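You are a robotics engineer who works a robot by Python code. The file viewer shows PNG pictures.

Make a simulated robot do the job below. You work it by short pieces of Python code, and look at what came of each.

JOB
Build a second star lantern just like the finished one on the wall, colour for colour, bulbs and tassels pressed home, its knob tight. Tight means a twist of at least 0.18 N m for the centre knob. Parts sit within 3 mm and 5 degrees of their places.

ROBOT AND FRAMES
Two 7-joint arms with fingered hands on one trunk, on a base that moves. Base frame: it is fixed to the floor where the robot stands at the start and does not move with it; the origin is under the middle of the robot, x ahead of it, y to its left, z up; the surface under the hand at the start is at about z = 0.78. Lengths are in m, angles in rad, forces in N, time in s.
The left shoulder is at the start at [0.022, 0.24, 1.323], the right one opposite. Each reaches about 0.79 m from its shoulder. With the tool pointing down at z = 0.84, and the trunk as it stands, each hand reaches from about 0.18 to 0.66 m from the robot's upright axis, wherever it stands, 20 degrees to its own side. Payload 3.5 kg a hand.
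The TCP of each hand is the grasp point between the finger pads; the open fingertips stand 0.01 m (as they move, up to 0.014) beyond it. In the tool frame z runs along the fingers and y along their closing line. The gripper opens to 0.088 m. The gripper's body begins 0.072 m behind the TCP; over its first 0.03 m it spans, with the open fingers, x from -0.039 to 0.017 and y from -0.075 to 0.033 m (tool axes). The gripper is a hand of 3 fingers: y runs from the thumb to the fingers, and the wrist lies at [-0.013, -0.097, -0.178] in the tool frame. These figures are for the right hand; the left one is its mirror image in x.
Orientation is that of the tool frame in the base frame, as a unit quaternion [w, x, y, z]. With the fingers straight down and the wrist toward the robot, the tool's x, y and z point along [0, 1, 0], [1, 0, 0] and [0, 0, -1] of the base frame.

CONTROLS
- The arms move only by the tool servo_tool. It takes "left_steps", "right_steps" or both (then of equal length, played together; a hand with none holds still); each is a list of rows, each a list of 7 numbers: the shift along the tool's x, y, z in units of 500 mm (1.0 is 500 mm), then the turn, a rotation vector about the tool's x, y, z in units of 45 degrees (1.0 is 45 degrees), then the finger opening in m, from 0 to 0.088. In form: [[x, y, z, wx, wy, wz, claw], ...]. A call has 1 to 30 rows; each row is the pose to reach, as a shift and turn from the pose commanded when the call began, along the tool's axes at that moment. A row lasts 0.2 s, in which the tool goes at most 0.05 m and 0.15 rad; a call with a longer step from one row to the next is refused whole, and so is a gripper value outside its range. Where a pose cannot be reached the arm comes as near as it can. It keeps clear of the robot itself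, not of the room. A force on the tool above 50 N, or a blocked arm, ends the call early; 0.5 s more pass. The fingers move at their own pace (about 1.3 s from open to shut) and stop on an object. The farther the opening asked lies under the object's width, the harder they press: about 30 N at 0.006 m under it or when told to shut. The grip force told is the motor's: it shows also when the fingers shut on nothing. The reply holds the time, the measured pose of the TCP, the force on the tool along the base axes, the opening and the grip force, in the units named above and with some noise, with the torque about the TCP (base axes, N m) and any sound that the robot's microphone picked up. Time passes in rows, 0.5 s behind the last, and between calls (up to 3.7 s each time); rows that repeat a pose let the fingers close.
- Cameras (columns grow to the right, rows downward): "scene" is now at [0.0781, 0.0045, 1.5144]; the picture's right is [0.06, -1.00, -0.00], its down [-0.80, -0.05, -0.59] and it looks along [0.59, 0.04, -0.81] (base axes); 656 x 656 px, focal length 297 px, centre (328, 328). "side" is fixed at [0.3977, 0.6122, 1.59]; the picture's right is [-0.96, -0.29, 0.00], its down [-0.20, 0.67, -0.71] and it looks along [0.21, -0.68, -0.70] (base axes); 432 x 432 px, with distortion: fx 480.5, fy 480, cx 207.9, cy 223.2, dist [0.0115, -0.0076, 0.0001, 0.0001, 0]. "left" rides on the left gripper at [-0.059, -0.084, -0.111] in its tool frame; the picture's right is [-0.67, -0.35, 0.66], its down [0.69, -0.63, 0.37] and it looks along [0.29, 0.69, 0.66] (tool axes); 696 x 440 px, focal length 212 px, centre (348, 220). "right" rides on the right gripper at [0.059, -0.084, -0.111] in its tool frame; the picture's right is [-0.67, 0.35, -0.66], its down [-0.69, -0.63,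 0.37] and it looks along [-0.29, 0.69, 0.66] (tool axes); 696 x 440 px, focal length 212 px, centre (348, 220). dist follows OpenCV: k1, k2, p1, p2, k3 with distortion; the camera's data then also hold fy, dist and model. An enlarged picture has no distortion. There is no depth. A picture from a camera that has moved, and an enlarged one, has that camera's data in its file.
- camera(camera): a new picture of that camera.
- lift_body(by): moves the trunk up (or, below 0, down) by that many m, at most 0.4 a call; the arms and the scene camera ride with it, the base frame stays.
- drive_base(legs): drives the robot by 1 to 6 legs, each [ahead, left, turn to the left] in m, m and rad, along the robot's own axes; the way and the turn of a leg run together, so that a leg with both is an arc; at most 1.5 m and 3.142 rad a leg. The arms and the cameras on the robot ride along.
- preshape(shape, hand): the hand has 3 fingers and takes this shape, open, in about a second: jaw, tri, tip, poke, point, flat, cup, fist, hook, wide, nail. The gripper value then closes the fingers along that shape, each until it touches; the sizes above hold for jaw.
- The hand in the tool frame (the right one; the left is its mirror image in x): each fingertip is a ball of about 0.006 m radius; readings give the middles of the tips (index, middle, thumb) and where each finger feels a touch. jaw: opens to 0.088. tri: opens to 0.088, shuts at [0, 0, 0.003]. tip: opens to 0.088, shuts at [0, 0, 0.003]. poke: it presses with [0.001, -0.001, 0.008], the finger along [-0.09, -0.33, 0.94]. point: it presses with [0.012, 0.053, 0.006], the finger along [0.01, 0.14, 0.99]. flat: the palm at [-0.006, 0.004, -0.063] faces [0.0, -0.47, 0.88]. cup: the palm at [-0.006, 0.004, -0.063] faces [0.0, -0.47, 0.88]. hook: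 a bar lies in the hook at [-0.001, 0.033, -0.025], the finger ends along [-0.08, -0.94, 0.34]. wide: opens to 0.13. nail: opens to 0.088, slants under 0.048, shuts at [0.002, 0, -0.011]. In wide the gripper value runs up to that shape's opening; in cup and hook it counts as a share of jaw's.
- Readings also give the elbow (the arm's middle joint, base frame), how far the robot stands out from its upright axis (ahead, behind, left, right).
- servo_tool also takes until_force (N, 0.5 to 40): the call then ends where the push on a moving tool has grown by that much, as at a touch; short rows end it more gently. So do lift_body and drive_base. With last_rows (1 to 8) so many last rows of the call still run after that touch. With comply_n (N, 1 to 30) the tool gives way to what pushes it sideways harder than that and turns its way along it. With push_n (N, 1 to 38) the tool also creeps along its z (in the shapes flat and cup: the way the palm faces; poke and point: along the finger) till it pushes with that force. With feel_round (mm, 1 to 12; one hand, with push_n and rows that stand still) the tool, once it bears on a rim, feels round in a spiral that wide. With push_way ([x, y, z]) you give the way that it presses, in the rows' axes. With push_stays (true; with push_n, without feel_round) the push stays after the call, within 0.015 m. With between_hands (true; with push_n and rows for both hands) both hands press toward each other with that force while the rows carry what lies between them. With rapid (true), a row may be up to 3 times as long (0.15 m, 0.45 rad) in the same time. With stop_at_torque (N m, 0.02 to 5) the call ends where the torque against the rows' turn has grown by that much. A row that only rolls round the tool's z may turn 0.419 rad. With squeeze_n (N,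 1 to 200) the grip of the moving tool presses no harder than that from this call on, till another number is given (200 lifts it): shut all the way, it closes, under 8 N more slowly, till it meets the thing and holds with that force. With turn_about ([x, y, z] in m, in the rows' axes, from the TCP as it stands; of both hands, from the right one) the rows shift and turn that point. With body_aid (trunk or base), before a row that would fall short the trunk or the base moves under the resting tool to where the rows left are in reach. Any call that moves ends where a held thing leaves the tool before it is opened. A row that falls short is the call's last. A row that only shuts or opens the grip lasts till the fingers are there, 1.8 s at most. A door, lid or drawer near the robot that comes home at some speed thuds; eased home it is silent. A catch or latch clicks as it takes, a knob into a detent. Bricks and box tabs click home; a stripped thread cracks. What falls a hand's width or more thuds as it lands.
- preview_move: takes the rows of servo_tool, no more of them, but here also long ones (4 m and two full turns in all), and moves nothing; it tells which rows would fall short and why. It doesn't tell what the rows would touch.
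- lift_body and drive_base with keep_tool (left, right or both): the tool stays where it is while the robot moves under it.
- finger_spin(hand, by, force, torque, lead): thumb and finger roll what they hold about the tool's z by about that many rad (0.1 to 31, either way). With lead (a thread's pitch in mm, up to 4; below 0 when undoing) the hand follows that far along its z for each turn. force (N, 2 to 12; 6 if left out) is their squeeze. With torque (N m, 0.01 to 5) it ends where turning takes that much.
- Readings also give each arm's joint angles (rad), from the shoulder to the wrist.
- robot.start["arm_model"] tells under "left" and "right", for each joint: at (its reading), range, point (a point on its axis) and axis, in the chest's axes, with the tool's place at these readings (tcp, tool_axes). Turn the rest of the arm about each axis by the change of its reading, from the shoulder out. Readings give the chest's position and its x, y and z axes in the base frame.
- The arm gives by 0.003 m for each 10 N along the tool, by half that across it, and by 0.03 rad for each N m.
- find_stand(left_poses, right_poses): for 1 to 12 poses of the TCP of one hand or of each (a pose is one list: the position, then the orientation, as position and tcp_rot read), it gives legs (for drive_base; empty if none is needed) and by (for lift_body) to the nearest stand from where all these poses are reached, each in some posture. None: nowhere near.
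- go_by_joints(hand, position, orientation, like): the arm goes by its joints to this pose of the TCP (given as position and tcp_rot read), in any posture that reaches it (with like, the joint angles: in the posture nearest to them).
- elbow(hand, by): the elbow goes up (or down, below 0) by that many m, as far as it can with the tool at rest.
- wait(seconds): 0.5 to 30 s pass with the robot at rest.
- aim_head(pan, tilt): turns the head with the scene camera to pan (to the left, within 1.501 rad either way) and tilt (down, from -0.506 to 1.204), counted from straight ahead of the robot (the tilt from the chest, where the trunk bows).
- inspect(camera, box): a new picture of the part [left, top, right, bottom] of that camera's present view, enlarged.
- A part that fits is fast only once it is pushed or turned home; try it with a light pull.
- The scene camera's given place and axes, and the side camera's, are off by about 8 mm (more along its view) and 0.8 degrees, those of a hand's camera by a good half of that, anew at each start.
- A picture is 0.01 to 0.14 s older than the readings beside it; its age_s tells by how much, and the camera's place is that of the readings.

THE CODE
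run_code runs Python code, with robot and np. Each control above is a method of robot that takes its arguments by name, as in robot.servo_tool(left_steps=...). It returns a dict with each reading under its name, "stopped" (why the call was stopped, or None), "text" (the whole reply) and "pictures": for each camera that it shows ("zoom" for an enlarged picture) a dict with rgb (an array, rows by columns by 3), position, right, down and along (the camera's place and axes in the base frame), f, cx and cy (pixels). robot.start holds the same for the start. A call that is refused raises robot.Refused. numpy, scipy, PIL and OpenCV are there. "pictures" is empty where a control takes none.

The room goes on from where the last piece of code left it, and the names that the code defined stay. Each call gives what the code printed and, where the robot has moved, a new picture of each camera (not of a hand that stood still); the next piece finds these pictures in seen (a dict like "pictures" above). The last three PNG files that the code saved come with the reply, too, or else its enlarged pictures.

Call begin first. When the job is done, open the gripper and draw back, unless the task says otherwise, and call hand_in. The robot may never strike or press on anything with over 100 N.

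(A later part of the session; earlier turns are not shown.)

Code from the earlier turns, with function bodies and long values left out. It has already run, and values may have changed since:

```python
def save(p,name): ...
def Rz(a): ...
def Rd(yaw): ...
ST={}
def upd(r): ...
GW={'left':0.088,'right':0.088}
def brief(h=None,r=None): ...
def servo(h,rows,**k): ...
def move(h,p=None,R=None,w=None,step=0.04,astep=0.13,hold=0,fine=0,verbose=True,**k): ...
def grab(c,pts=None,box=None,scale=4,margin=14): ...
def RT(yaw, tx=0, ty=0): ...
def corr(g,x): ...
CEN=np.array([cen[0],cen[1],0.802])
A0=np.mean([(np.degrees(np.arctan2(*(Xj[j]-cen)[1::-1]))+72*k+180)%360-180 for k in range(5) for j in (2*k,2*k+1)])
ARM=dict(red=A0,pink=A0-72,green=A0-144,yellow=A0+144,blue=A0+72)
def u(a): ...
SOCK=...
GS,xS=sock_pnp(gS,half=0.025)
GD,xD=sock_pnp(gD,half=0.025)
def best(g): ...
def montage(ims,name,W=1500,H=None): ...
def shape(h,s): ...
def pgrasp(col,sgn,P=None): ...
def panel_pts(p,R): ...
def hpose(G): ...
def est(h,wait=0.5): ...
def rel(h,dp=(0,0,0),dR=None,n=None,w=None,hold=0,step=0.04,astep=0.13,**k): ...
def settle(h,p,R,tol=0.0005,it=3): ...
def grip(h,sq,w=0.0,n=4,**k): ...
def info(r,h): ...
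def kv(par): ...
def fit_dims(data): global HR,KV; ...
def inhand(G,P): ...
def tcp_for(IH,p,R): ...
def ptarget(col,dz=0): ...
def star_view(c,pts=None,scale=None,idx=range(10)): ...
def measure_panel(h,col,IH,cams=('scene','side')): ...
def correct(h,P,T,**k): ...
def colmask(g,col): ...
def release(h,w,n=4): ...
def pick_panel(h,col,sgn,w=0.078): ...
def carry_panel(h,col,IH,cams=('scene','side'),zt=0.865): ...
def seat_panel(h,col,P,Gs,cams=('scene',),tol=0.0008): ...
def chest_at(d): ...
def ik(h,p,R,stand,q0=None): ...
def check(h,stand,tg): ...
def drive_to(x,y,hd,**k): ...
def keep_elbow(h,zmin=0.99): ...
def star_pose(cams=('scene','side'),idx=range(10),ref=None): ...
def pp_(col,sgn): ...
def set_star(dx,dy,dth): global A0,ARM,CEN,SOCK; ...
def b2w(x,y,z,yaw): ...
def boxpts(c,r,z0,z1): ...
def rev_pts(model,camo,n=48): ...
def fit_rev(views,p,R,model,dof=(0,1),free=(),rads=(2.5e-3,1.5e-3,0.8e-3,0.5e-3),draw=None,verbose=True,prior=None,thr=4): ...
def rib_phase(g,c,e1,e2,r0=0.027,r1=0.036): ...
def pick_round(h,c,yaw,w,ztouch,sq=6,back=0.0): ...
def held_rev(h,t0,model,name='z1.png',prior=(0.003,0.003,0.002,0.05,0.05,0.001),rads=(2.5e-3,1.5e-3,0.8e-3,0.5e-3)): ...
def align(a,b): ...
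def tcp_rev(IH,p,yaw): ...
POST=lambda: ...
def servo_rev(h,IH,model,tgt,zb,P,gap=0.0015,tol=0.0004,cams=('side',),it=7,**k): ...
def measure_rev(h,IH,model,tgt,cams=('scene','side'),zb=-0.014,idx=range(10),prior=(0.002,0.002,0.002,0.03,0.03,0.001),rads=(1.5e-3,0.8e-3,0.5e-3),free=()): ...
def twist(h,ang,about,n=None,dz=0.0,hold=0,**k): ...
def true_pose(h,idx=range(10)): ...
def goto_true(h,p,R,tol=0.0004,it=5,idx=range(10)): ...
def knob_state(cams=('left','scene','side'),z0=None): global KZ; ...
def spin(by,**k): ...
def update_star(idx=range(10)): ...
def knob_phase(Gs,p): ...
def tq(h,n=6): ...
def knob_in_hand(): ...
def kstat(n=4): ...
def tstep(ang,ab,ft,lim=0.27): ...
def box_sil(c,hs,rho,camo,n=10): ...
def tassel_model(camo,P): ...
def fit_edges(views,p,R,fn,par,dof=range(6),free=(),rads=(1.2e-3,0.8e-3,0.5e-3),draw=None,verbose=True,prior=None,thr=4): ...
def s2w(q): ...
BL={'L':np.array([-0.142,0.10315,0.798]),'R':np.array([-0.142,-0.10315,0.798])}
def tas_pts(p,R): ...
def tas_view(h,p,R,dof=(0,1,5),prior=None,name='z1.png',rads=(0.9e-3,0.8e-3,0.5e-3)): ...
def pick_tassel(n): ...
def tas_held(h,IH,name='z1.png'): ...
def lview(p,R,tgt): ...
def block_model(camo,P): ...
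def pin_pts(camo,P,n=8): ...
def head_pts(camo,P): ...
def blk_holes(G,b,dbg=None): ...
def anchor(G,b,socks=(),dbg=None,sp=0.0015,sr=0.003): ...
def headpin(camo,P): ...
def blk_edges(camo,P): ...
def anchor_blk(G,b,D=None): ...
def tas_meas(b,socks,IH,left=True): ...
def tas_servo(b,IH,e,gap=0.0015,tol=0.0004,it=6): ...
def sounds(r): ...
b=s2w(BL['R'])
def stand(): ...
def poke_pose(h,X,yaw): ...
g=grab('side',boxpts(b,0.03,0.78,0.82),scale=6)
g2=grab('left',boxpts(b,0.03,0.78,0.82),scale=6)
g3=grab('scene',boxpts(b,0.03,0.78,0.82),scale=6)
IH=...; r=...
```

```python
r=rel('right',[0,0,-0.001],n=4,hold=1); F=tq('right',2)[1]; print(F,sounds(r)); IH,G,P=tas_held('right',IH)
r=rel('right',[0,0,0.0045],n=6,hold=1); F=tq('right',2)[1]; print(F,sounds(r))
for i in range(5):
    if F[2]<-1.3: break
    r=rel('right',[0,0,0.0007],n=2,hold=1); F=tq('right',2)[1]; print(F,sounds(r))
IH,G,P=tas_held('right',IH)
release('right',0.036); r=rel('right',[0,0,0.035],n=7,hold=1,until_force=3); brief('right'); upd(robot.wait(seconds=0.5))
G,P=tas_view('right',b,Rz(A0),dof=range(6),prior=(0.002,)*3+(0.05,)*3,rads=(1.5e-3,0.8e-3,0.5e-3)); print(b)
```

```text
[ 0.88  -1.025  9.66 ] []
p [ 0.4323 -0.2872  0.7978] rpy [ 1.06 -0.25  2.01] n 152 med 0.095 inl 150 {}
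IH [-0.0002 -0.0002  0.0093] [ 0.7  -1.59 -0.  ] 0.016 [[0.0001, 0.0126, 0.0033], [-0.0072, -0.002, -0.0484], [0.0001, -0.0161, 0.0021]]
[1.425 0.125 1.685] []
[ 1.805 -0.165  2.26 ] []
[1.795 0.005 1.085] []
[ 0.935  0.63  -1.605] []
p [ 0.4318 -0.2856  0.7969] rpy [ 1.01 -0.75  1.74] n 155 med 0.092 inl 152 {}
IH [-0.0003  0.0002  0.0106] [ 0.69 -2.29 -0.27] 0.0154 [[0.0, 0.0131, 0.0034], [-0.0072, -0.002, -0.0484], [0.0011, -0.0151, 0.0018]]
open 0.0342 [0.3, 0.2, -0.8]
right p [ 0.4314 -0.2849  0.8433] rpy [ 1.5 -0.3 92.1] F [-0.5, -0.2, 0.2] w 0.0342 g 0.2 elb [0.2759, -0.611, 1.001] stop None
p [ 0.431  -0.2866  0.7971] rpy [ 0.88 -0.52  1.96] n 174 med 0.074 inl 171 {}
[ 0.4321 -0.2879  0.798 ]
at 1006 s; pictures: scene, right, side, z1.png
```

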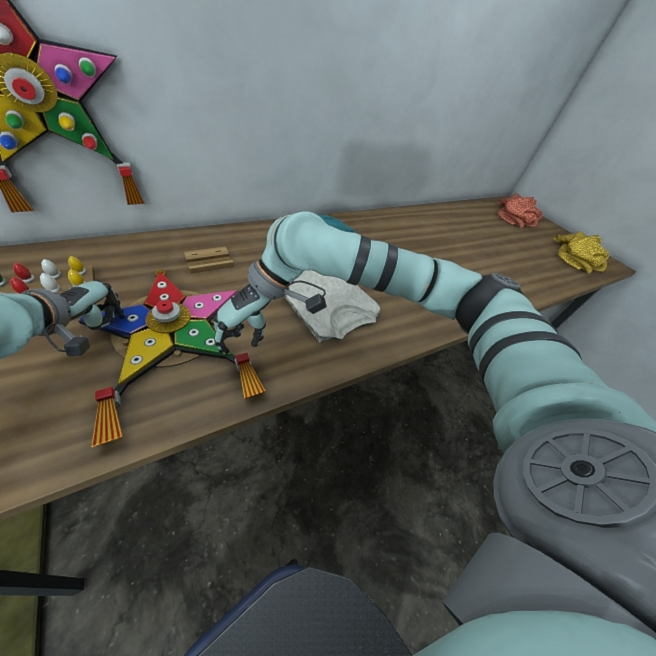

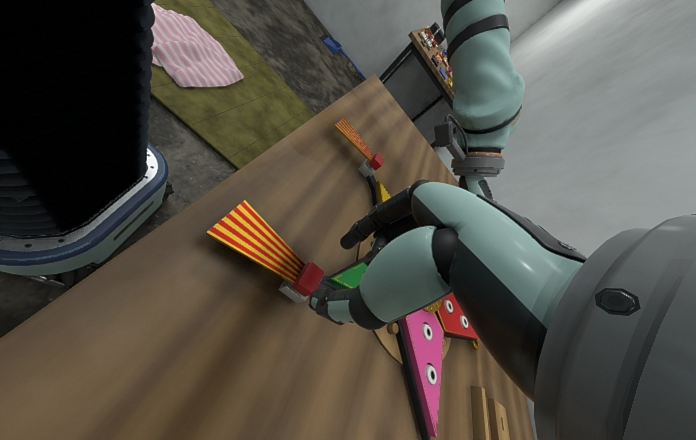

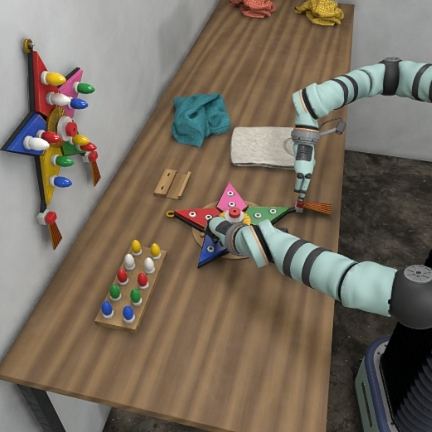

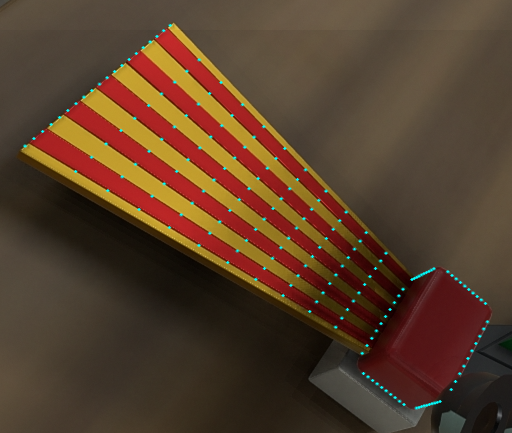

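```python
r=rel('left',[0,0,0.006],n=4); r=rel('left',[0,0,0.07],n=5); brief('left')
update_star()
bL=s2w(BL['L']); pl,Rl=poke_pose('left',bL+[0.0003,0,0.0176],-30)
move('left',pl+[0.03,0.02,0.07],Rl,step=0.025)
move('right',[0.46,-0.30,0.91],Rd(70),step=0.025); shape('right','poke')
X=CEN+0.082*u(ARM['pink']); X[2]=0.800
p,R=poke_pose('right',X,30)
move('right',p+[0,0,0.08],R,step=0.025); keep_elbow('right',1.0); move('right',p+[0,0,0.02],R,step=0.015); settle('right',p+[0,0,0.008],R,tol=0.001,it=2)
move('left',pl+[0,0,0.02],Rl,step=0.015); settle('left',pl+[0,0,0.006],Rl,tol=0.0007,it=3)
print(ST['left_fingertips'],ST['right_fingertips'])
g=grab('side',boxpts(bL,0.03,0.78,0.84),scale=6); g2=grab('right',boxpts(bL,0.02,0.78,0.84),scale=4); g3=grab('left',boxpts(bL,0.02,0.78,0.83),scale=4); montage([g['rgb'],g2['rgb'],g3['rgb']],'z2.png',H=430)
```

```text
left p [ 0.59   -0.0982  0.8781] rpy [ -5.3 -19.2 -29.3] F [-0.3, -0.2, -0.2] w 0.0002 g 0.0 elb [0.2247, 0.1327, 1.077] stop None
5 shift mm [-0.13  0.03] turn deg -0.125
[ 0.5701 -0.1795  0.802 ] 2.0038580614476578
move err 0.0042 0.006 left p [ 0.4556 -0.0639  0.8925] rpy [ -5.7 -19.1 -28.8] F [0.4, 0.2, -0.2] w 0.0002 g 0.0 elb [0.1553, 0.2456, 1.1019] stop None
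move err 0.0033 0.001 right p [ 0.4598 -0.3032  0.9094] rpy [ 0.   0.  70.1] F [-0.5, 0.7, 0.8] w 0.0341 g 0.1 elb [0.2733, -0.6308, 1.0491] stop None
move err 0.0037 0.006 right p [ 0.5975 -0.2542  0.8892] rpy [  5.8 -19.1  29.1] F [-0.2, -0.7, 0.0] w 0.0 g 0.1 elb [0.2981, -0.5745, 0.9824] stop None
elbow [0.3039, -0.5856, 1.0336] [1.183, 1.141, -0.939, 1.688, 1.051, -0.806, 1.021]
move err 0.0013 0.006 right p [ 0.5992 -0.2581  0.8302] rpy [  5.7 -19.3  29.2] F [0.5, 0.5, -0.8] w 0.0 g 0.1 elb [0.2982, -0.5778, 0.9976] stop None
settle right [-0.7  1.7  1.3] 0.0082
move err 0.0027 0.008 left p [ 0.4231 -0.079   0.8444] rpy [ -5.8 -19.4 -28.6] F [-0.5, 0.1, 0.4] w 0.0002 g 0.1 elb [0.1488, 0.2492, 1.0547] stop None
settle left [-0.6  0.3 -0.4] 0.0058
[[-0.0023, -0.0004, 0.0018], [0.0075, -0.003, -0.0401], [-0.0051, -0.0021, -0.0349]] [[0.0022, 0.0013, 0.002], [-0.0071, -0.0029, -0.0393], [0.0056, -0.0019, -0.0337]]
at 1025 s; pictures: scene, right, left, side, z2.png
```

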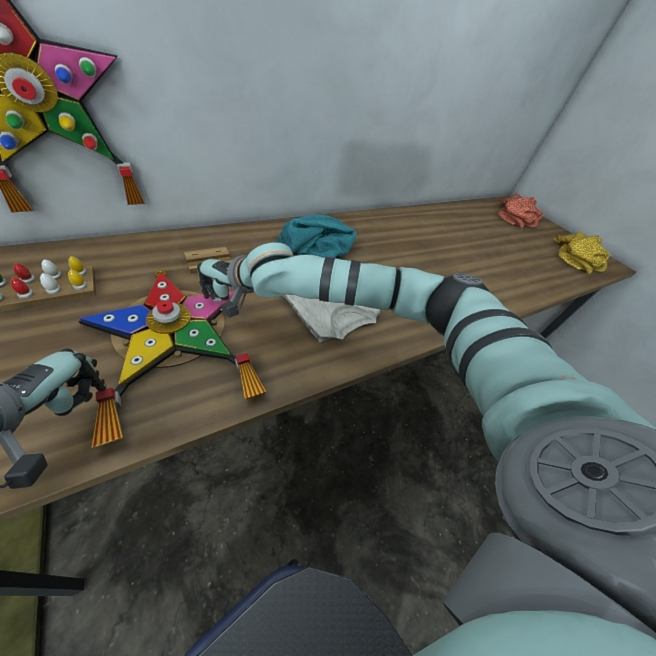

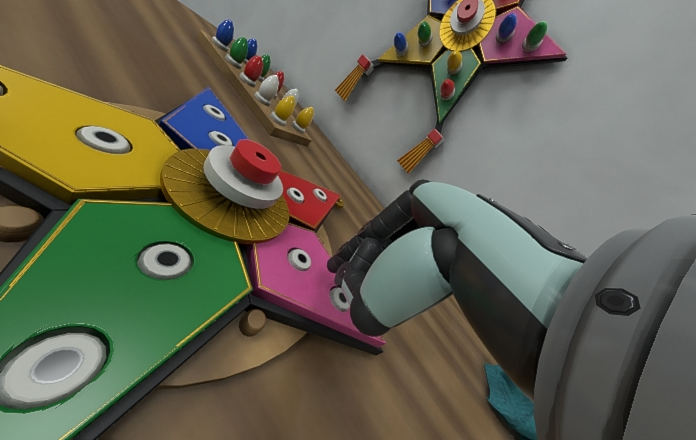

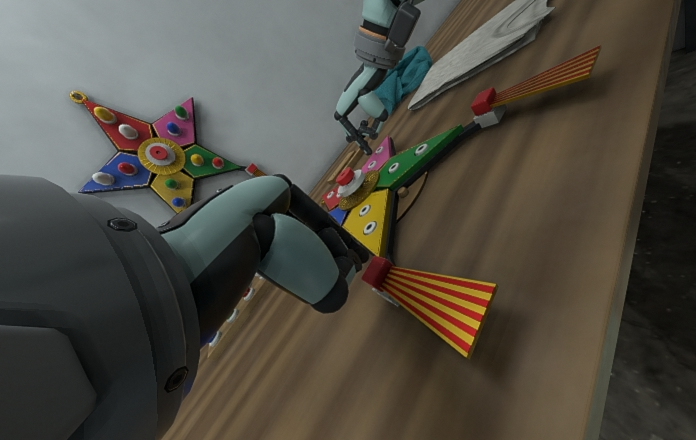

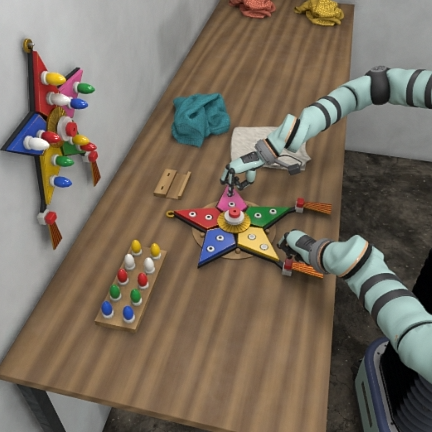

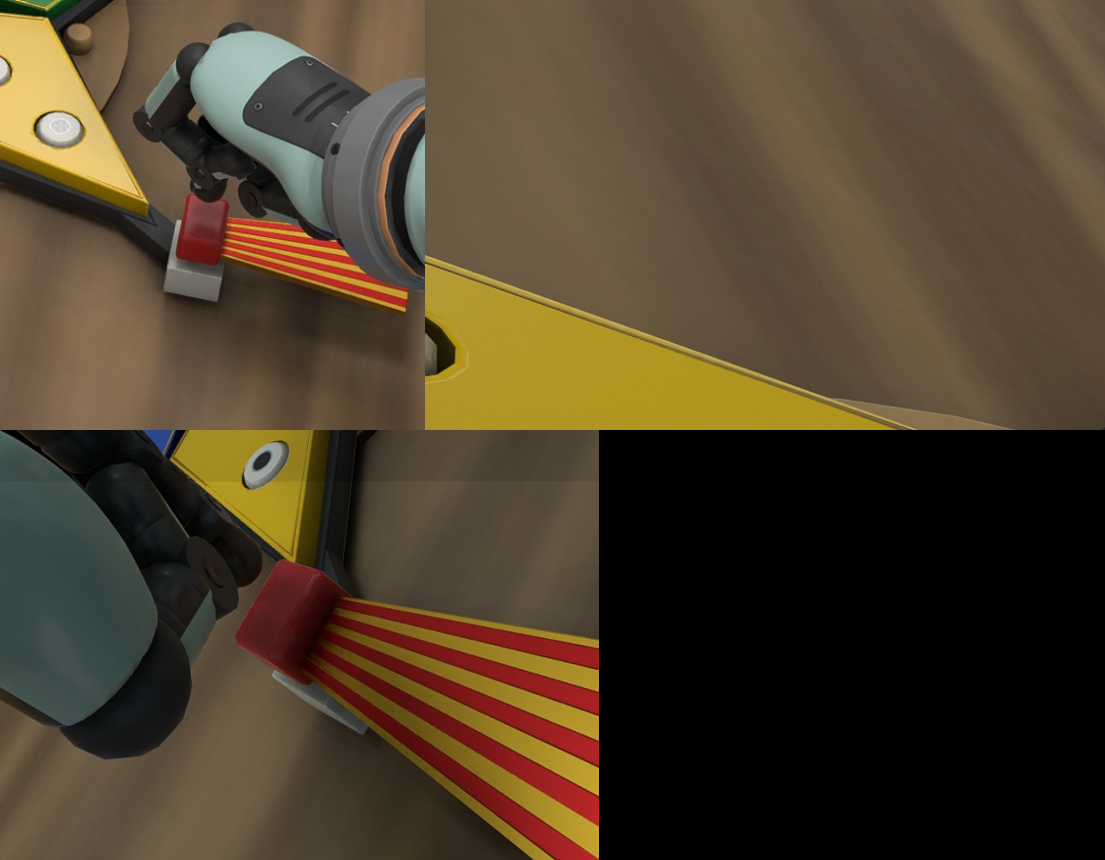

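```python
r=rel('right',[0,0,-0.016],n=16,until_force=2.5); brief('right')
r=servo('right',[[0,0,0,0,0,0,GW['right']]]*8,push_n=10,push_stays=True); print(tq('right',2)[1])
r=rel('left',[0.0004,0.0008,-0.010],n=12,until_force=2.0); brief('left'); print(est('left')[0],ST['left_touch'])
g=grab('side',boxpts(bL,0.03,0.78,0.84),scale=6); g3=grab('left',boxpts(bL,0.02,0.78,0.83),scale=4); g2=grab('scene',boxpts(bL,0.03,0.78,0.84),scale=6); montage([g['rgb'],g3['rgb'],g2['rgb']],'z2.png',H=430)
```

```text
right p [ 0.5992 -0.2562  0.8066] rpy [  5.3 -19.5  29.2] F [0.2, 0.4, 0.6] w 0.0 g 0.2 elb [0.2987, -0.5749, 0.9848] stop stopped in row 15 (right hand): the force on the tool changed by as much as was asked; the commanded pose now lies on the row's line, as far along as the tool got
[ 1.855 -0.005  9.035]
left p [ 0.4246 -0.0796  0.8231] rpy [ -5.2 -19.7 -29.4] F [0.0, 1.3, -0.4] w 0.0002 g 0.0 elb [0.146, 0.2448, 1.0343] stop None
[ 0.424  -0.0794  0.8224] [[-0.0006, -0.0024, 0.007], None, None]
at 1034 s; pictures: scene, right, left, side, z2.png
```

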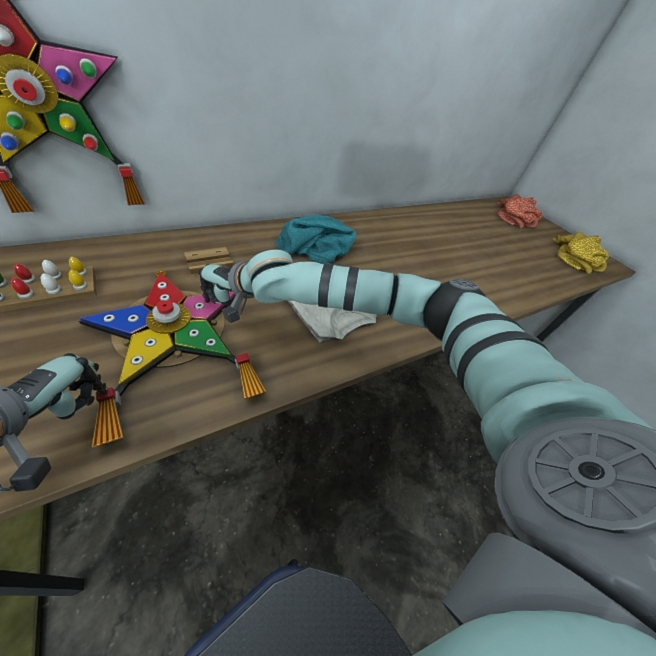

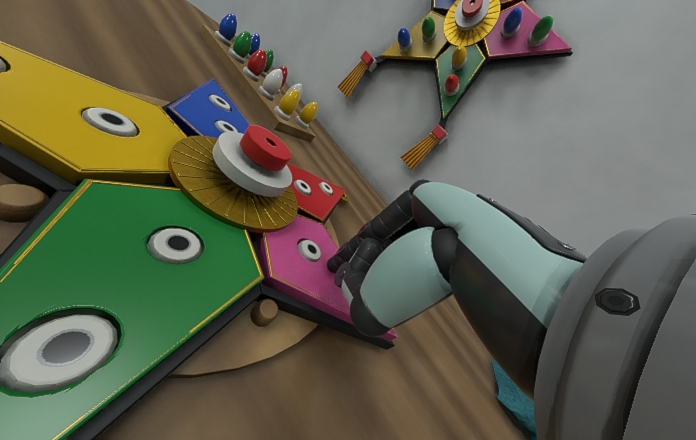

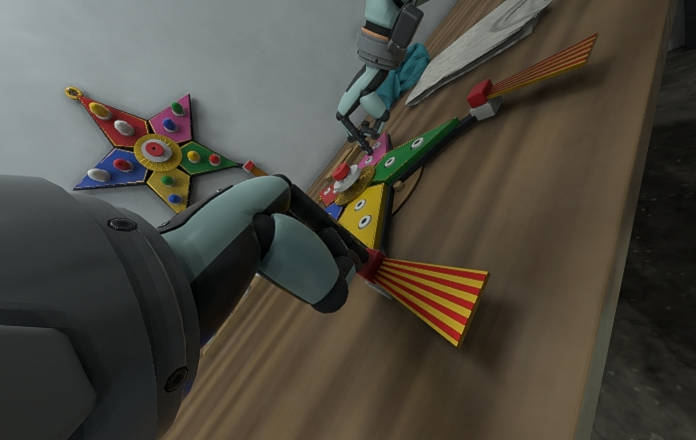

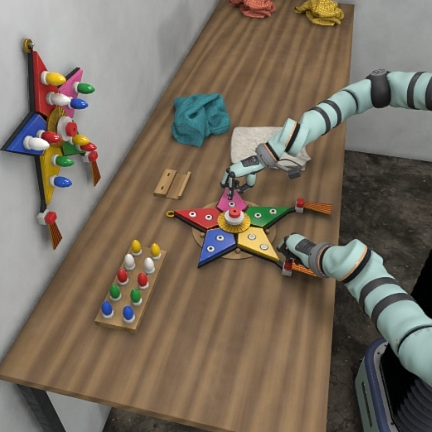

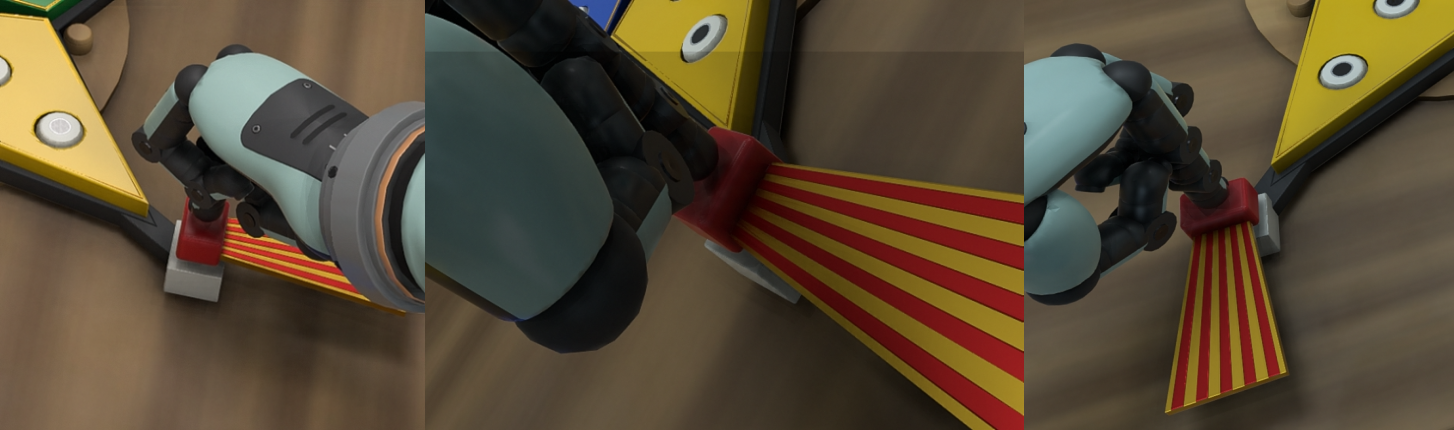

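```python
snap=False
for i in range(6):
    r=rel('left',[0,0,-0.002],n=5,hold=1); F=tq('left',2)[1]; s=sounds(r); snap|=bool(s)
    G,P=tas_view('left',bL+[0.0005,0,max(0,ST['left_position'][2]-0.8231+0.0035)],Rz(A0),dof=range(6),prior=(0.002,)*3+(0.05,)*3,rads=(1.5e-3,0.8e-3,0.5e-3))
    print(i,ST['left_position'],F,s,ST['right_mean force'],ST['left_touch'])
    if F[2]>9.5: break
print(snap)
```

```text
p [ 0.4246 -0.0816  0.8005] rpy [1.22 0.86 2.04] n 167 med 0.06 inl 156 {}
0 [0.4243, -0.0802, 0.8217] [ 0.355 -0.705  5.13 ] [] [2.5, 0.04, 9.64] [[0.0002, 0.0028, 0.0092], None, None]
p [ 0.4248 -0.0814  0.7986] rpy [-1.16 -4.97  1.97] n 171 med 0.057 inl 157 {}
1 [0.4254, -0.08, 0.8207] [ 0.705 -0.285  4.445] [] [0.67, -0.03, 9.14] [[0.0002, -0.0055, 0.0068], None, None]
p [ 0.4253 -0.0813  0.7997] rpy [-0.72 -2.69  2.08] n 168 med 0.052 inl 146 {}
2 [0.4238, -0.0797, 0.8204] [-1.43   0.415  4.815] [] [-3.21, -1.73, 10.86] [[-0.0031, -0.0064, 0.0044], None, None]
p [ 0.4245 -0.0821  0.7985] rpy [ 0.41 -2.97  2.04] n 169 med 0.068 inl 153 {}
3 [0.4237, -0.0799, 0.82] [-0.465 -0.585  9.37 ] [] [-2.73, -1.36, 10.74] [[-0.0013, -0.007, 0.0047], None, None]
p [ 0.4251 -0.0817  0.7969] rpy [ 0.98 -0.19  2.19] n 169 med 0.069 inl 151 {}
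4 [0.4242, -0.0799, 0.8175] [-1.47   1.485 15.58 ] [] [-1.7, -0.83, 10.35] [[-0.0026, -0.0058, 0.0046], None, None]
False
at 1048 s; pictures: scene, left, side, z1.png
```

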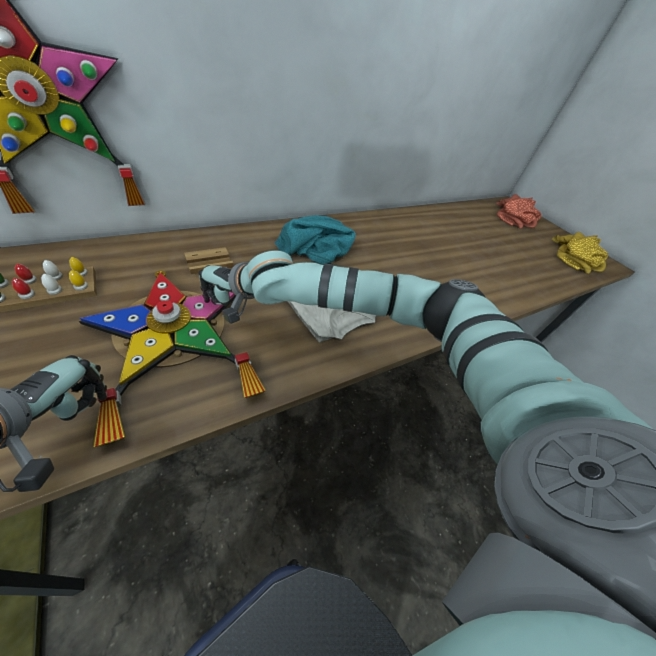

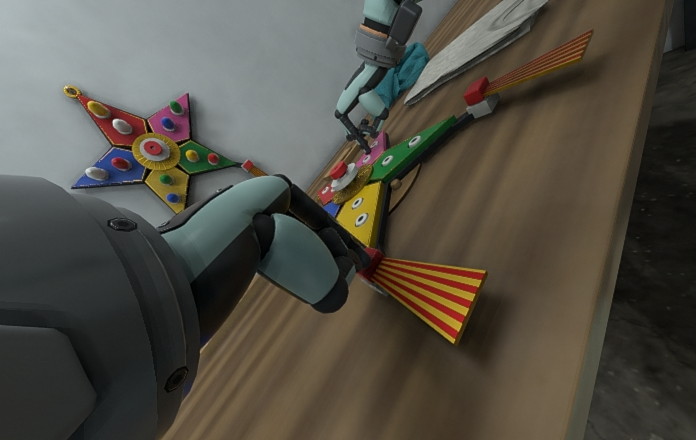

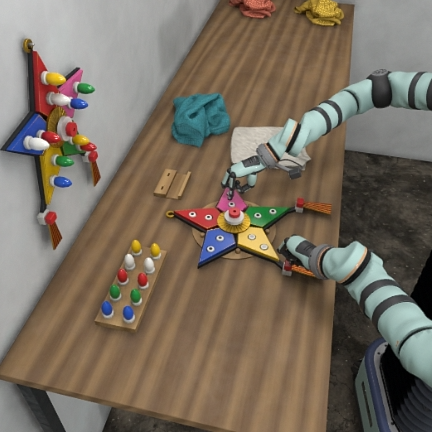

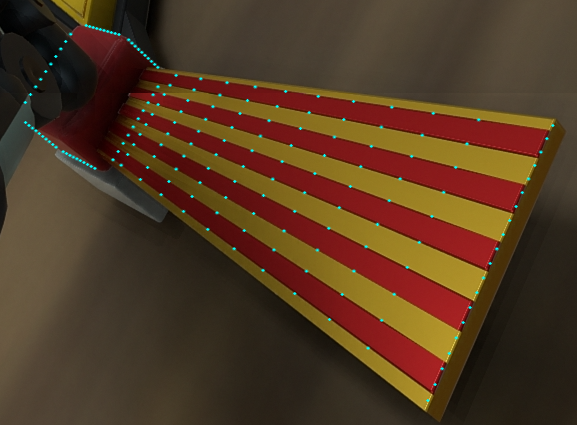

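```python
print([k for k in ST if 'hear' in k or 'sound' in k], ST.get('heard'))
_upd0=upd; HEARD=[]
def upd(r):
    s=[l for l in r['text'].split('\n') if l.startswith('heard')]
    if s: HEARD.append((r.get('time'),s)); print('   >>',s)
    return _upd0(r)
r=rel('left',[0,0,0.008],n=6); r=rel('left',[0,0,0.03],n=4); 
r=rel('right',[0,0,0.006],n=4); r=rel('right',[0,0,0.07],n=5); upd(robot.wait(seconds=0.5))
update_star(); bL=s2w(BL['L']); bR=s2w(BL['R'])
G,P=tas_view('left',bL,Rz(A0),dof=range(6),prior=(0.002,)*3+(0.05,)*3,rads=(1.5e-3,0.8e-3,0.5e-3)); print(bL)
g=grab('side',boxpts(bL,0.02,0.78,0.82),scale=6); g2=grab('side',boxpts(bR,0.02,0.78,0.82),scale=6); g3=grab('left',boxpts(bR,0.02,0.78,0.82),scale=6);g4=grab('left',boxpts(bL,0.02,0.78,0.82),scale=6)
montage([g['rgb'],g2['rgb'],g4['rgb'],g3['rgb']],'z2.png',H=430)
```

```text
['heard'] snap
9 shift mm [0.16 0.2 ] turn deg 0.199
[ 0.5702 -0.1793  0.802 ] 2.203033514115104
p [ 0.4244 -0.0819  0.7974] rpy [0.85 0.68 2.16] n 179 med 0.069 inl 168 {}
[ 0.4244 -0.0817  0.798 ]
at 1055 s; pictures: scene, right, left, side, z1.png, z2.png
```

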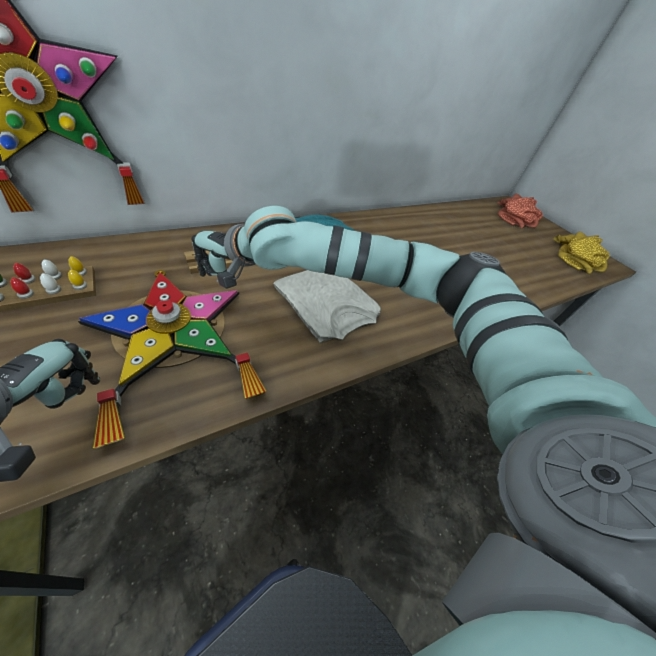

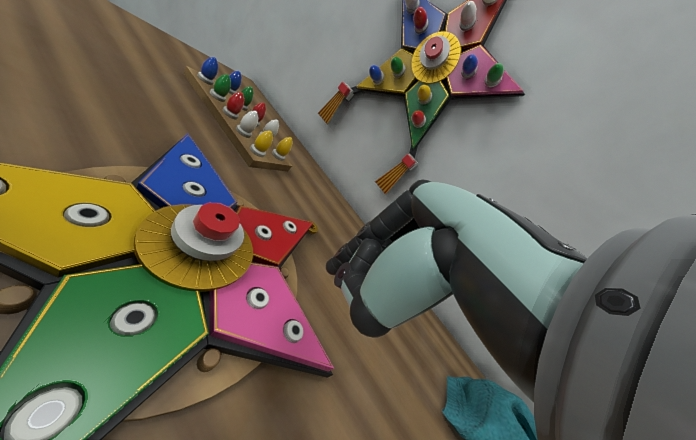

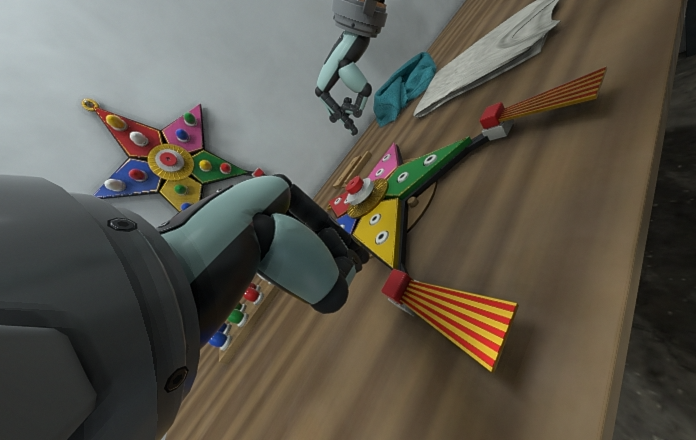

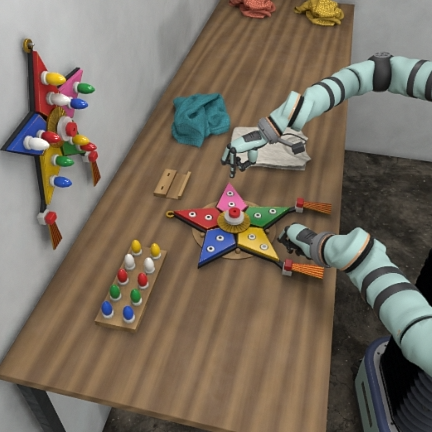

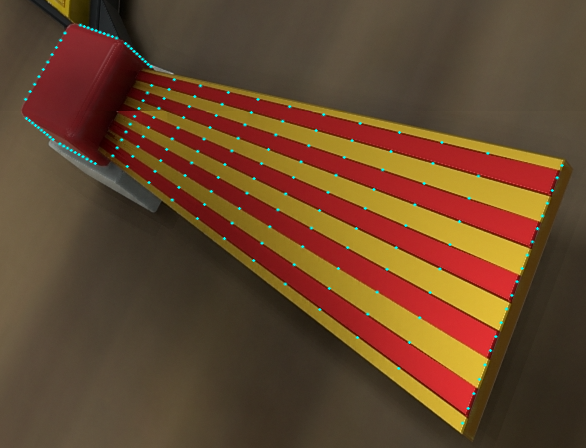

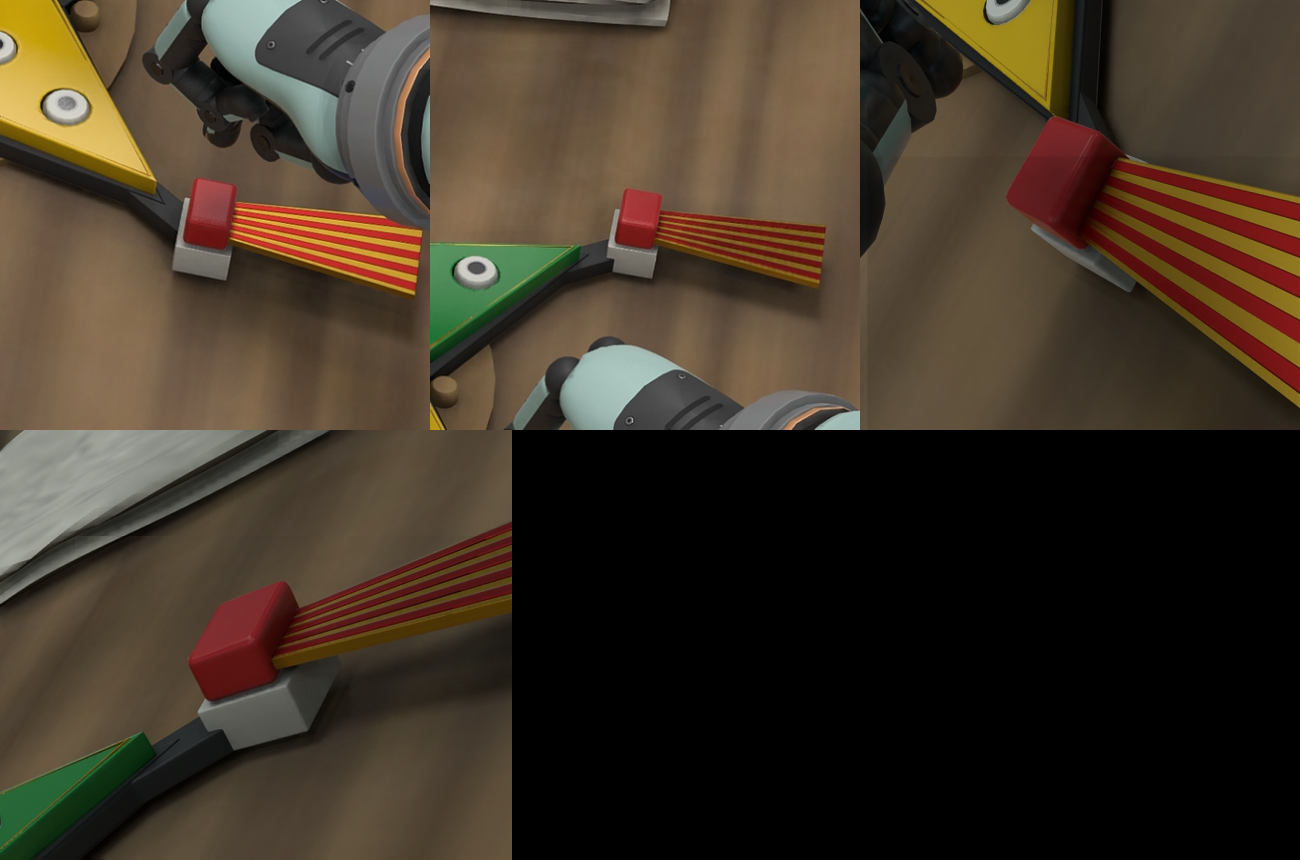

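```python
move('left',[0.42,-0.04,0.95],Rd(-20),step=0.03); move('right',[0.46,-0.36,0.95],Rd(30),step=0.03)
shape('left','tip'); shape('right','tri')
rk=np.array([[x+0.0024*i,0.137-0.0415*i,0.814] for x in(0.70,0.745) for i in range(5)])
yw=dict(red=-42,pink=-25,green=-42,yellow=-80,blue=-42); arms=['red','red','pink','pink','green','green','yellow','yellow','blue','blue']
for st in [(0.045,-0.005,-35),(0.04,-0.05,-25)]:
    check('left',st+(-0.165,),{**{'r%d'%i:(rk[i],Rd(-42)) for i in(0,4,5,9)},**{'s%d'%j:(SOCK[j]+[0,0,0.02],Rd(yw[arms[j]])) for j in range(10)},'y10':(SOCK[7]+[0,0,0.02],Rd(10))})
```

```text
move err 0.0040 0.005 left p [ 0.4238 -0.0412  0.9502] rpy [ -0.3   0.  -20. ] F [-0.1, 0.5, -0.8] w 0.0002 g 0.0 elb [0.1563, 0.2215, 1.1871] stop None
move err 0.0025 0.009 right p [ 0.4614 -0.3579  0.9499] rpy [-0.  -0.2 29.5] F [-0.2, -0.2, 0.0] w 0.0 g 0.1 elb [0.2282, -0.6634, 1.1333] stop None
stand (0.045, -0.005, -35, -0.165)
   r0 err 0.0000 [ 0.73  1.92 -1.11  1.87  1.74 -0.31  0.22] elb [0.45 0.35 1.16]
   r4 err 0.0000 [ 0.58  1.19 -0.34  1.8   1.32 -1.26  0.79] elb [0.5  0.29 0.98]
   r5 err 0.0000 [ 0.15  1.15  0.24  1.63  1.59 -1.29  0.23] elb [0.43 0.35 0.96]
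   r9 err 0.0000 [ 0.73  1.21 -0.47  1.6   1.39 -1.15  0.65] elb [0.52 0.27 0.99]
   s0 err 0.0000 [ 0.96  0.91 -0.64  1.71  1.18 -1.48  1.12] elb [0.53 0.17 0.96]
   s1 err 0.0000 [ 0.94  0.91 -0.66  1.86  1.16 -1.58  1.27] elb [0.53 0.18 0.95]
   s2 err 0.0000 [ 1.09  0.68 -0.8   1.79  1.13 -1.96  1.84] elb [0.53 0.1  0.94]
   s3 err 0.0000 [ 1.16  0.58 -0.81  1.61  1.07 -1.89  1.76] elb [0.52 0.06 0.95]
   s4 err 0.0000 [ 0.93  0.67 -0.72  2.06  1.13 -1.98  1.64] elb [0.51 0.12 0.91]
   s5 err 0.0000 [ 1.01  0.61 -0.83  2.05  1.14 -2.04  1.79] elb [0.51 0.09 0.92]
   s6 err 0.0000 [ 0.73  1.01 -0.55  2.17  1.4  -1.41  0.67] elb [0.51 0.23 0.94]
   s7 err 0.0000 [ 0.63  1.02 -0.51  2.32  1.37 -1.46  0.75] elb [0.5  0.25 0.93]
   s8 err 0.0000 [ 0.74  1.04 -0.57  2.14  1.18 -1.64  1.38] elb [0.51 0.24 0.95]
   s9 err 0.0000 [ 0.61  1.13 -0.45  2.18  1.19 -1.55  1.29] elb [0.5  0.28 0.96]
   y10 err 0.0450 [ 0.74  0.71 -0.71  2.31  1.54 -2.8   2.94] elb [0.49 0.17 0.88]
stand (0.04, -0.05, -25, -0.165)
   r0 err 0.0000 [ 0.31  1.34 -0.13  1.69  1.66 -1.06  0.21] elb [0.4  0.37 1.  ]
   r4 err 0.0000 [ 0.81  1.09 -0.52  1.67  1.37 -1.24  0.65] elb [0.47 0.27 0.97]
   r5 err 0.0000 [ 0.57  1.37 -0.39  1.47  1.78 -1.    0.06] elb [0.43 0.34 1.02]
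   r9 err 0.0000 [ 0.94  1.05 -0.61  1.45  1.44 -1.17  0.49] elb [0.49 0.25 0.98]
   s0 err 0.0000 [ 1.07  0.77 -0.7   1.61  1.19 -1.45  0.98] elb [0.5  0.16 0.95]
   s1 err 0.0000 [ 1.01  0.77 -0.69  1.77  1.17 -1.55  1.12] elb [0.49 0.17 0.94]
   s2 err 0.0000 [ 1.11  0.53 -0.79  1.73  1.07 -1.91  1.67] elb [0.49 0.09 0.93]
   s3 err 0.0000 [ 1.18  0.44 -0.8   1.55  1.02 -1.84  1.61] elb [0.49 0.06 0.94]
   s4 err 0.0000 [ 1.03  0.64 -0.83  2.02  1.13 -1.85  1.54] elb [0.49 0.13 0.92]
   s5 err 0.0000 [ 1.07  0.55 -0.9   2.02  1.12 -1.95  1.66] elb [0.48 0.1  0.92]
   s6 err 0.0000 [ 0.85  0.93 -0.66  2.09  1.47 -1.39  0.53] elb [0.47 0.23 0.94]
   s7 err 0.0000 [ 0.76  0.97 -0.62  2.24  1.44 -1.43  0.61] elb [0.46 0.25 0.94]
   s8 err 0.0000 [ 0.86  0.94 -0.66  2.06  1.19 -1.58  1.23] elb [0.48 0.23 0.95]
   s9 err 0.0000 [ 0.73  0.99 -0.51  2.08  1.22 -1.56  1.11] elb [0.46 0.26 0.94]
   y10 err 0.0189 [ 2.54  0.33 -2.51  2.15  1.64 -0.88  2.94] elb [ 0.41 -0.05  1.28]
at 1060 s; pictures: scene, right, left, side
```

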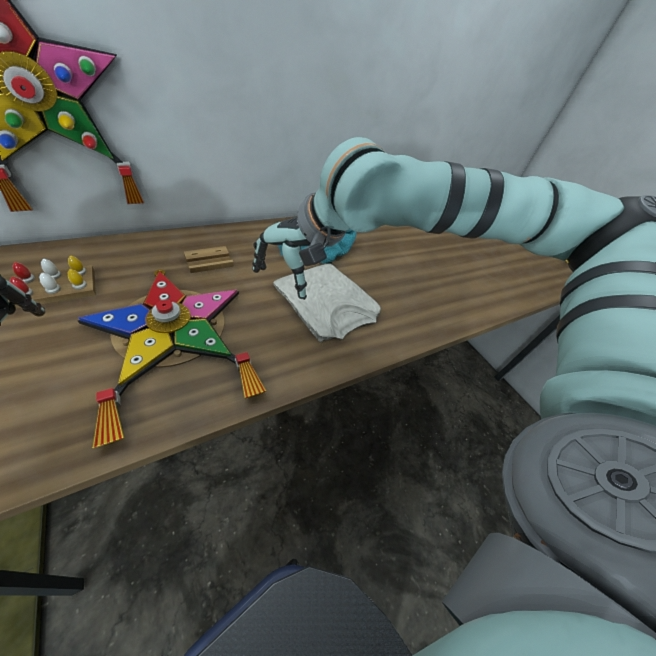

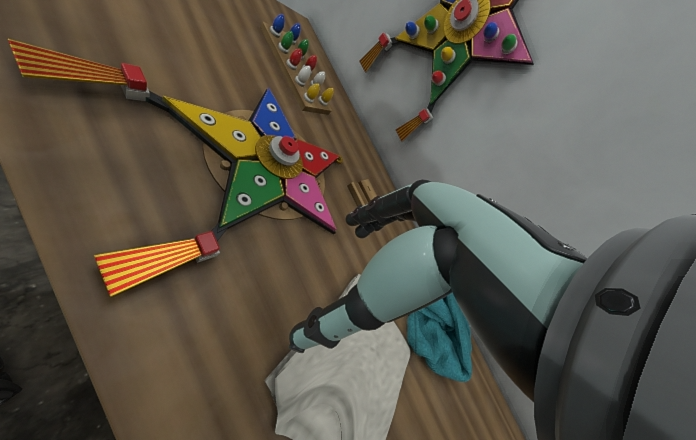

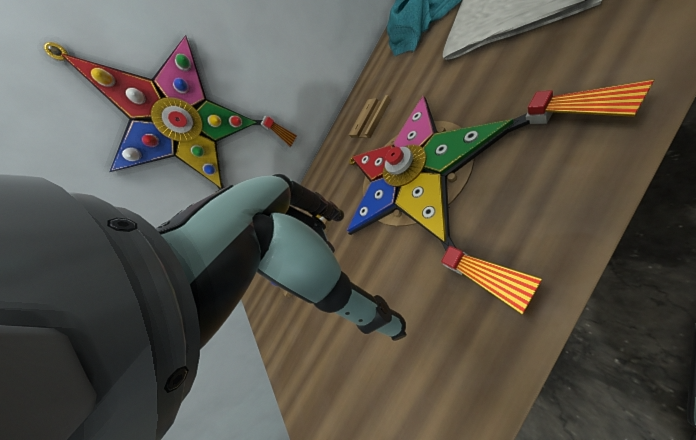

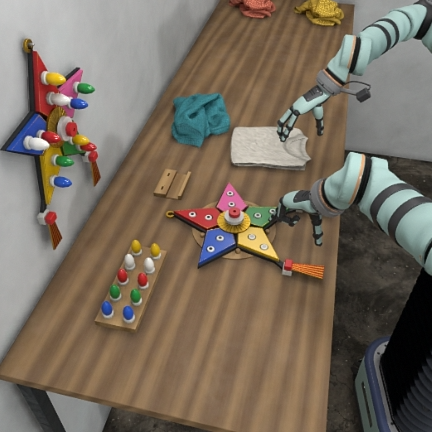

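```python
def hview(h,p,R,tgts,st):
    s=1 if h=='right' else -1
    co=np.array([0.059*s,-0.084,-0.111]); cR=np.array([[-0.67,0.35,-0.66],[-0.69,-0.63,0.37],[-0.29,0.69,0.66]]) if s>0 else np.array([[-0.67,-0.35,0.66],[0.69,-0.63,0.37],[0.29,0.69,0.66]])
    c=np.array(p)+R@co; d=(np.array(tgts)-c)@R@cR.T; uv=np.array([348,220])+212*d[:,:2]/d[:,2:]; e,q,pts=ik(h,p,R,st)
    print('cam',c.round(3),'uv',uv.min(0).round(),uv.max(0).round(),'ik %.4f'%e,q.round(2),'elb',pts[3].round(2))
st=(0.01,-0.05,-18,-0.165)
check('left',st,{**{'r%d'%i:(rk[i],Rd(-42)) for i in(0,4,5,9)},'r5up':(rk[5]+[0,0,0.09],Rd(-42)),'r9up':(rk[9]+[0,0,0.09],Rd(-42)),**{'s%d'%j:(SOCK[j]+[0,0,0.02],Rd(yw[arms[j]])) for j in (0,2,3,5,7,9)}})
for p,a in [([0.56,-0.42,0.87],(45,-35,0)),([0.56,-0.42,0.87],(60,-30,0)),([0.60,-0.43,0.86],(60,-25,0)),([0.58,-0.42,0.85],(70,-20,0)),([0.55,-0.42,0.87],(30,-40,0))]:
    print(p,a); hview('right',p,RT(*a),SOCK,st)
```

```text
stand (0.01, -0.05, -18, -0.165)
   r0 err 0.0000 [ 0.79  1.23 -0.53  1.46  1.7  -1.08  0.12] elb [0.39 0.35 1.  ]
   r4 err 0.0000 [ 1.07  0.89 -0.69  1.39  1.4  -1.21  0.49] elb [0.44 0.25 0.97]
   r5 err 0.0000 [ 0.94  1.13 -0.58  1.19  1.76 -1.12 -0.03] elb [0.41 0.31 1.  ]
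   r9 err 0.0000 [ 1.2   0.82 -0.75  1.1   1.49 -1.13  0.29] elb [0.46 0.21 0.99]
   r5up err 0.0000 [ 1.02  1.17 -0.45  1.25  1.81 -1.39  0.13] elb [0.42 0.32 1.03]
   r9up err 0.0000 [ 1.32  0.9  -0.74  1.17  1.61 -1.32  0.4 ] elb [0.47 0.22 1.03]
   s0 err 0.0000 [ 1.25  0.59 -0.8   1.3   1.21 -1.32  0.78] elb [0.46 0.14 0.97]
   s2 err 0.0000 [ 1.27  0.42 -0.89  1.47  1.04 -1.7   1.51] elb [0.45 0.09 0.96]
   s3 err 0.0000 [ 1.39  0.34 -0.98  1.25  1.05 -1.56  1.47] elb [0.45 0.05 0.98]
   s5 err 0.0000 [ 1.19  0.45 -0.96  1.81  1.1  -1.75  1.48] elb [0.44 0.11 0.94]
   s7 err 0.0000 [ 0.94  0.84 -0.73  2.03  1.5  -1.4   0.46] elb [0.42 0.25 0.94]
   s9 err 0.0000 [ 0.93  0.83 -0.63  1.85  1.23 -1.51  0.96] elb [0.42 0.25 0.94]
[0.56, -0.42, 0.87] (45, -35, 0)
cam [ 0.425 -0.472  0.913] uv [122.  77.] [267. 208.] ik 0.0000 [ 0.84  0.71 -0.21  1.32  2.12 -1.19 -0.71] elb [ 0.16 -0.52  0.91]
[0.56, -0.42, 0.87] (60, -30, 0)
cam [ 0.445 -0.502  0.924] uv [202. 113.] [307. 217.] ik 0.0000 [ 1.04  0.69 -0.29  1.03  2.35 -1.57 -0.79] elb [ 0.21 -0.51  0.95]
[0.6, -0.43, 0.86] (60, -25, 0)
cam [ 0.487 -0.507  0.925] uv [175.  71.] [303. 186.] ik 0.0000 [ 1.26  0.61 -0.36  0.62  2.32 -1.65 -0.92] elb [ 0.26 -0.48  0.99]
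[0.58, -0.42, 0.85] (70, -20, 0)
cam [ 0.485 -0.51   0.926] uv [241.  97.] [342. 198.] ik 0.0000 [ 1.31  0.58 -0.41  0.57  2.36 -1.84 -0.92] elb [ 0.27 -0.47  1.  ]
[0.55, -0.42, 0.87] (30, -40, 0)
cam [ 0.403 -0.437  0.901] uv [-7. 21.] [225. 201.] ik 0.0000 [ 0.66  0.77 -0.24  1.6   1.81 -0.76 -0.56] elb [ 0.11 -0.53  0.89]
at 1060 s; pictures: none, as the robot has not moved
```

```python
drive_to(0.01,-0.05,-18); upd(robot.aim_head(pan=0.25,tilt=0.65))
move('right',[0.52,-0.44,0.91],RT(55,-20,0),w=0.02,step=0.03); move('right',[0.56,-0.43,0.87],RT(60,-30,0),step=0.02)
move('left',[0.66,0.12,0.92],Rd(-42),w=0.036,step=0.03,hold=2); keep_elbow('left',1.0); upd(robot.wait(seconds=0.5))
RB=np.vstack([rk+[0,0,0.025],rk-[0,0,0.022]])
V1=best(grab('left',RB,scale=4,margin=15)); save(V1,'z1.png')
V2=corr(grab('side',RB,scale=6,margin=8),xD); V3=corr(grab('scene',RB,scale=6,margin=8),xS); montage([V2['rgb'],V3['rgb']],'z2.png')
```

```text
None [0.0141, -0.0432, -0.321] []
move err 0.0015 0.005 right p [ 0.519  -0.4391  0.9093] rpy [  0.1 -20.3  55. ] F [-0.5, 0.8, -0.1] w 0.0188 g 0.0 elb [0.1536, -0.5696, 1.0141] stop None
move err 0.0025 0.003 right p [ 0.5625 -0.4302  0.8699] rpy [  0.2 -30.   59.8] F [-0.5, 0.4, 0.0] w 0.0194 g 0.0 elb [0.1974, -0.5281, 0.9718] stop None
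move err 0.0032 0.002 left p [0.6577 0.1211 0.9219] rpy [ -0.   -0.1 -42. ] F [0.2, -0.2, -0.4] w 0.0367 g 0.0 elb [0.371, 0.3697, 1.1622] stop None
at 1074 s; pictures: scene, right, left, side, z1.png, z2.png
```

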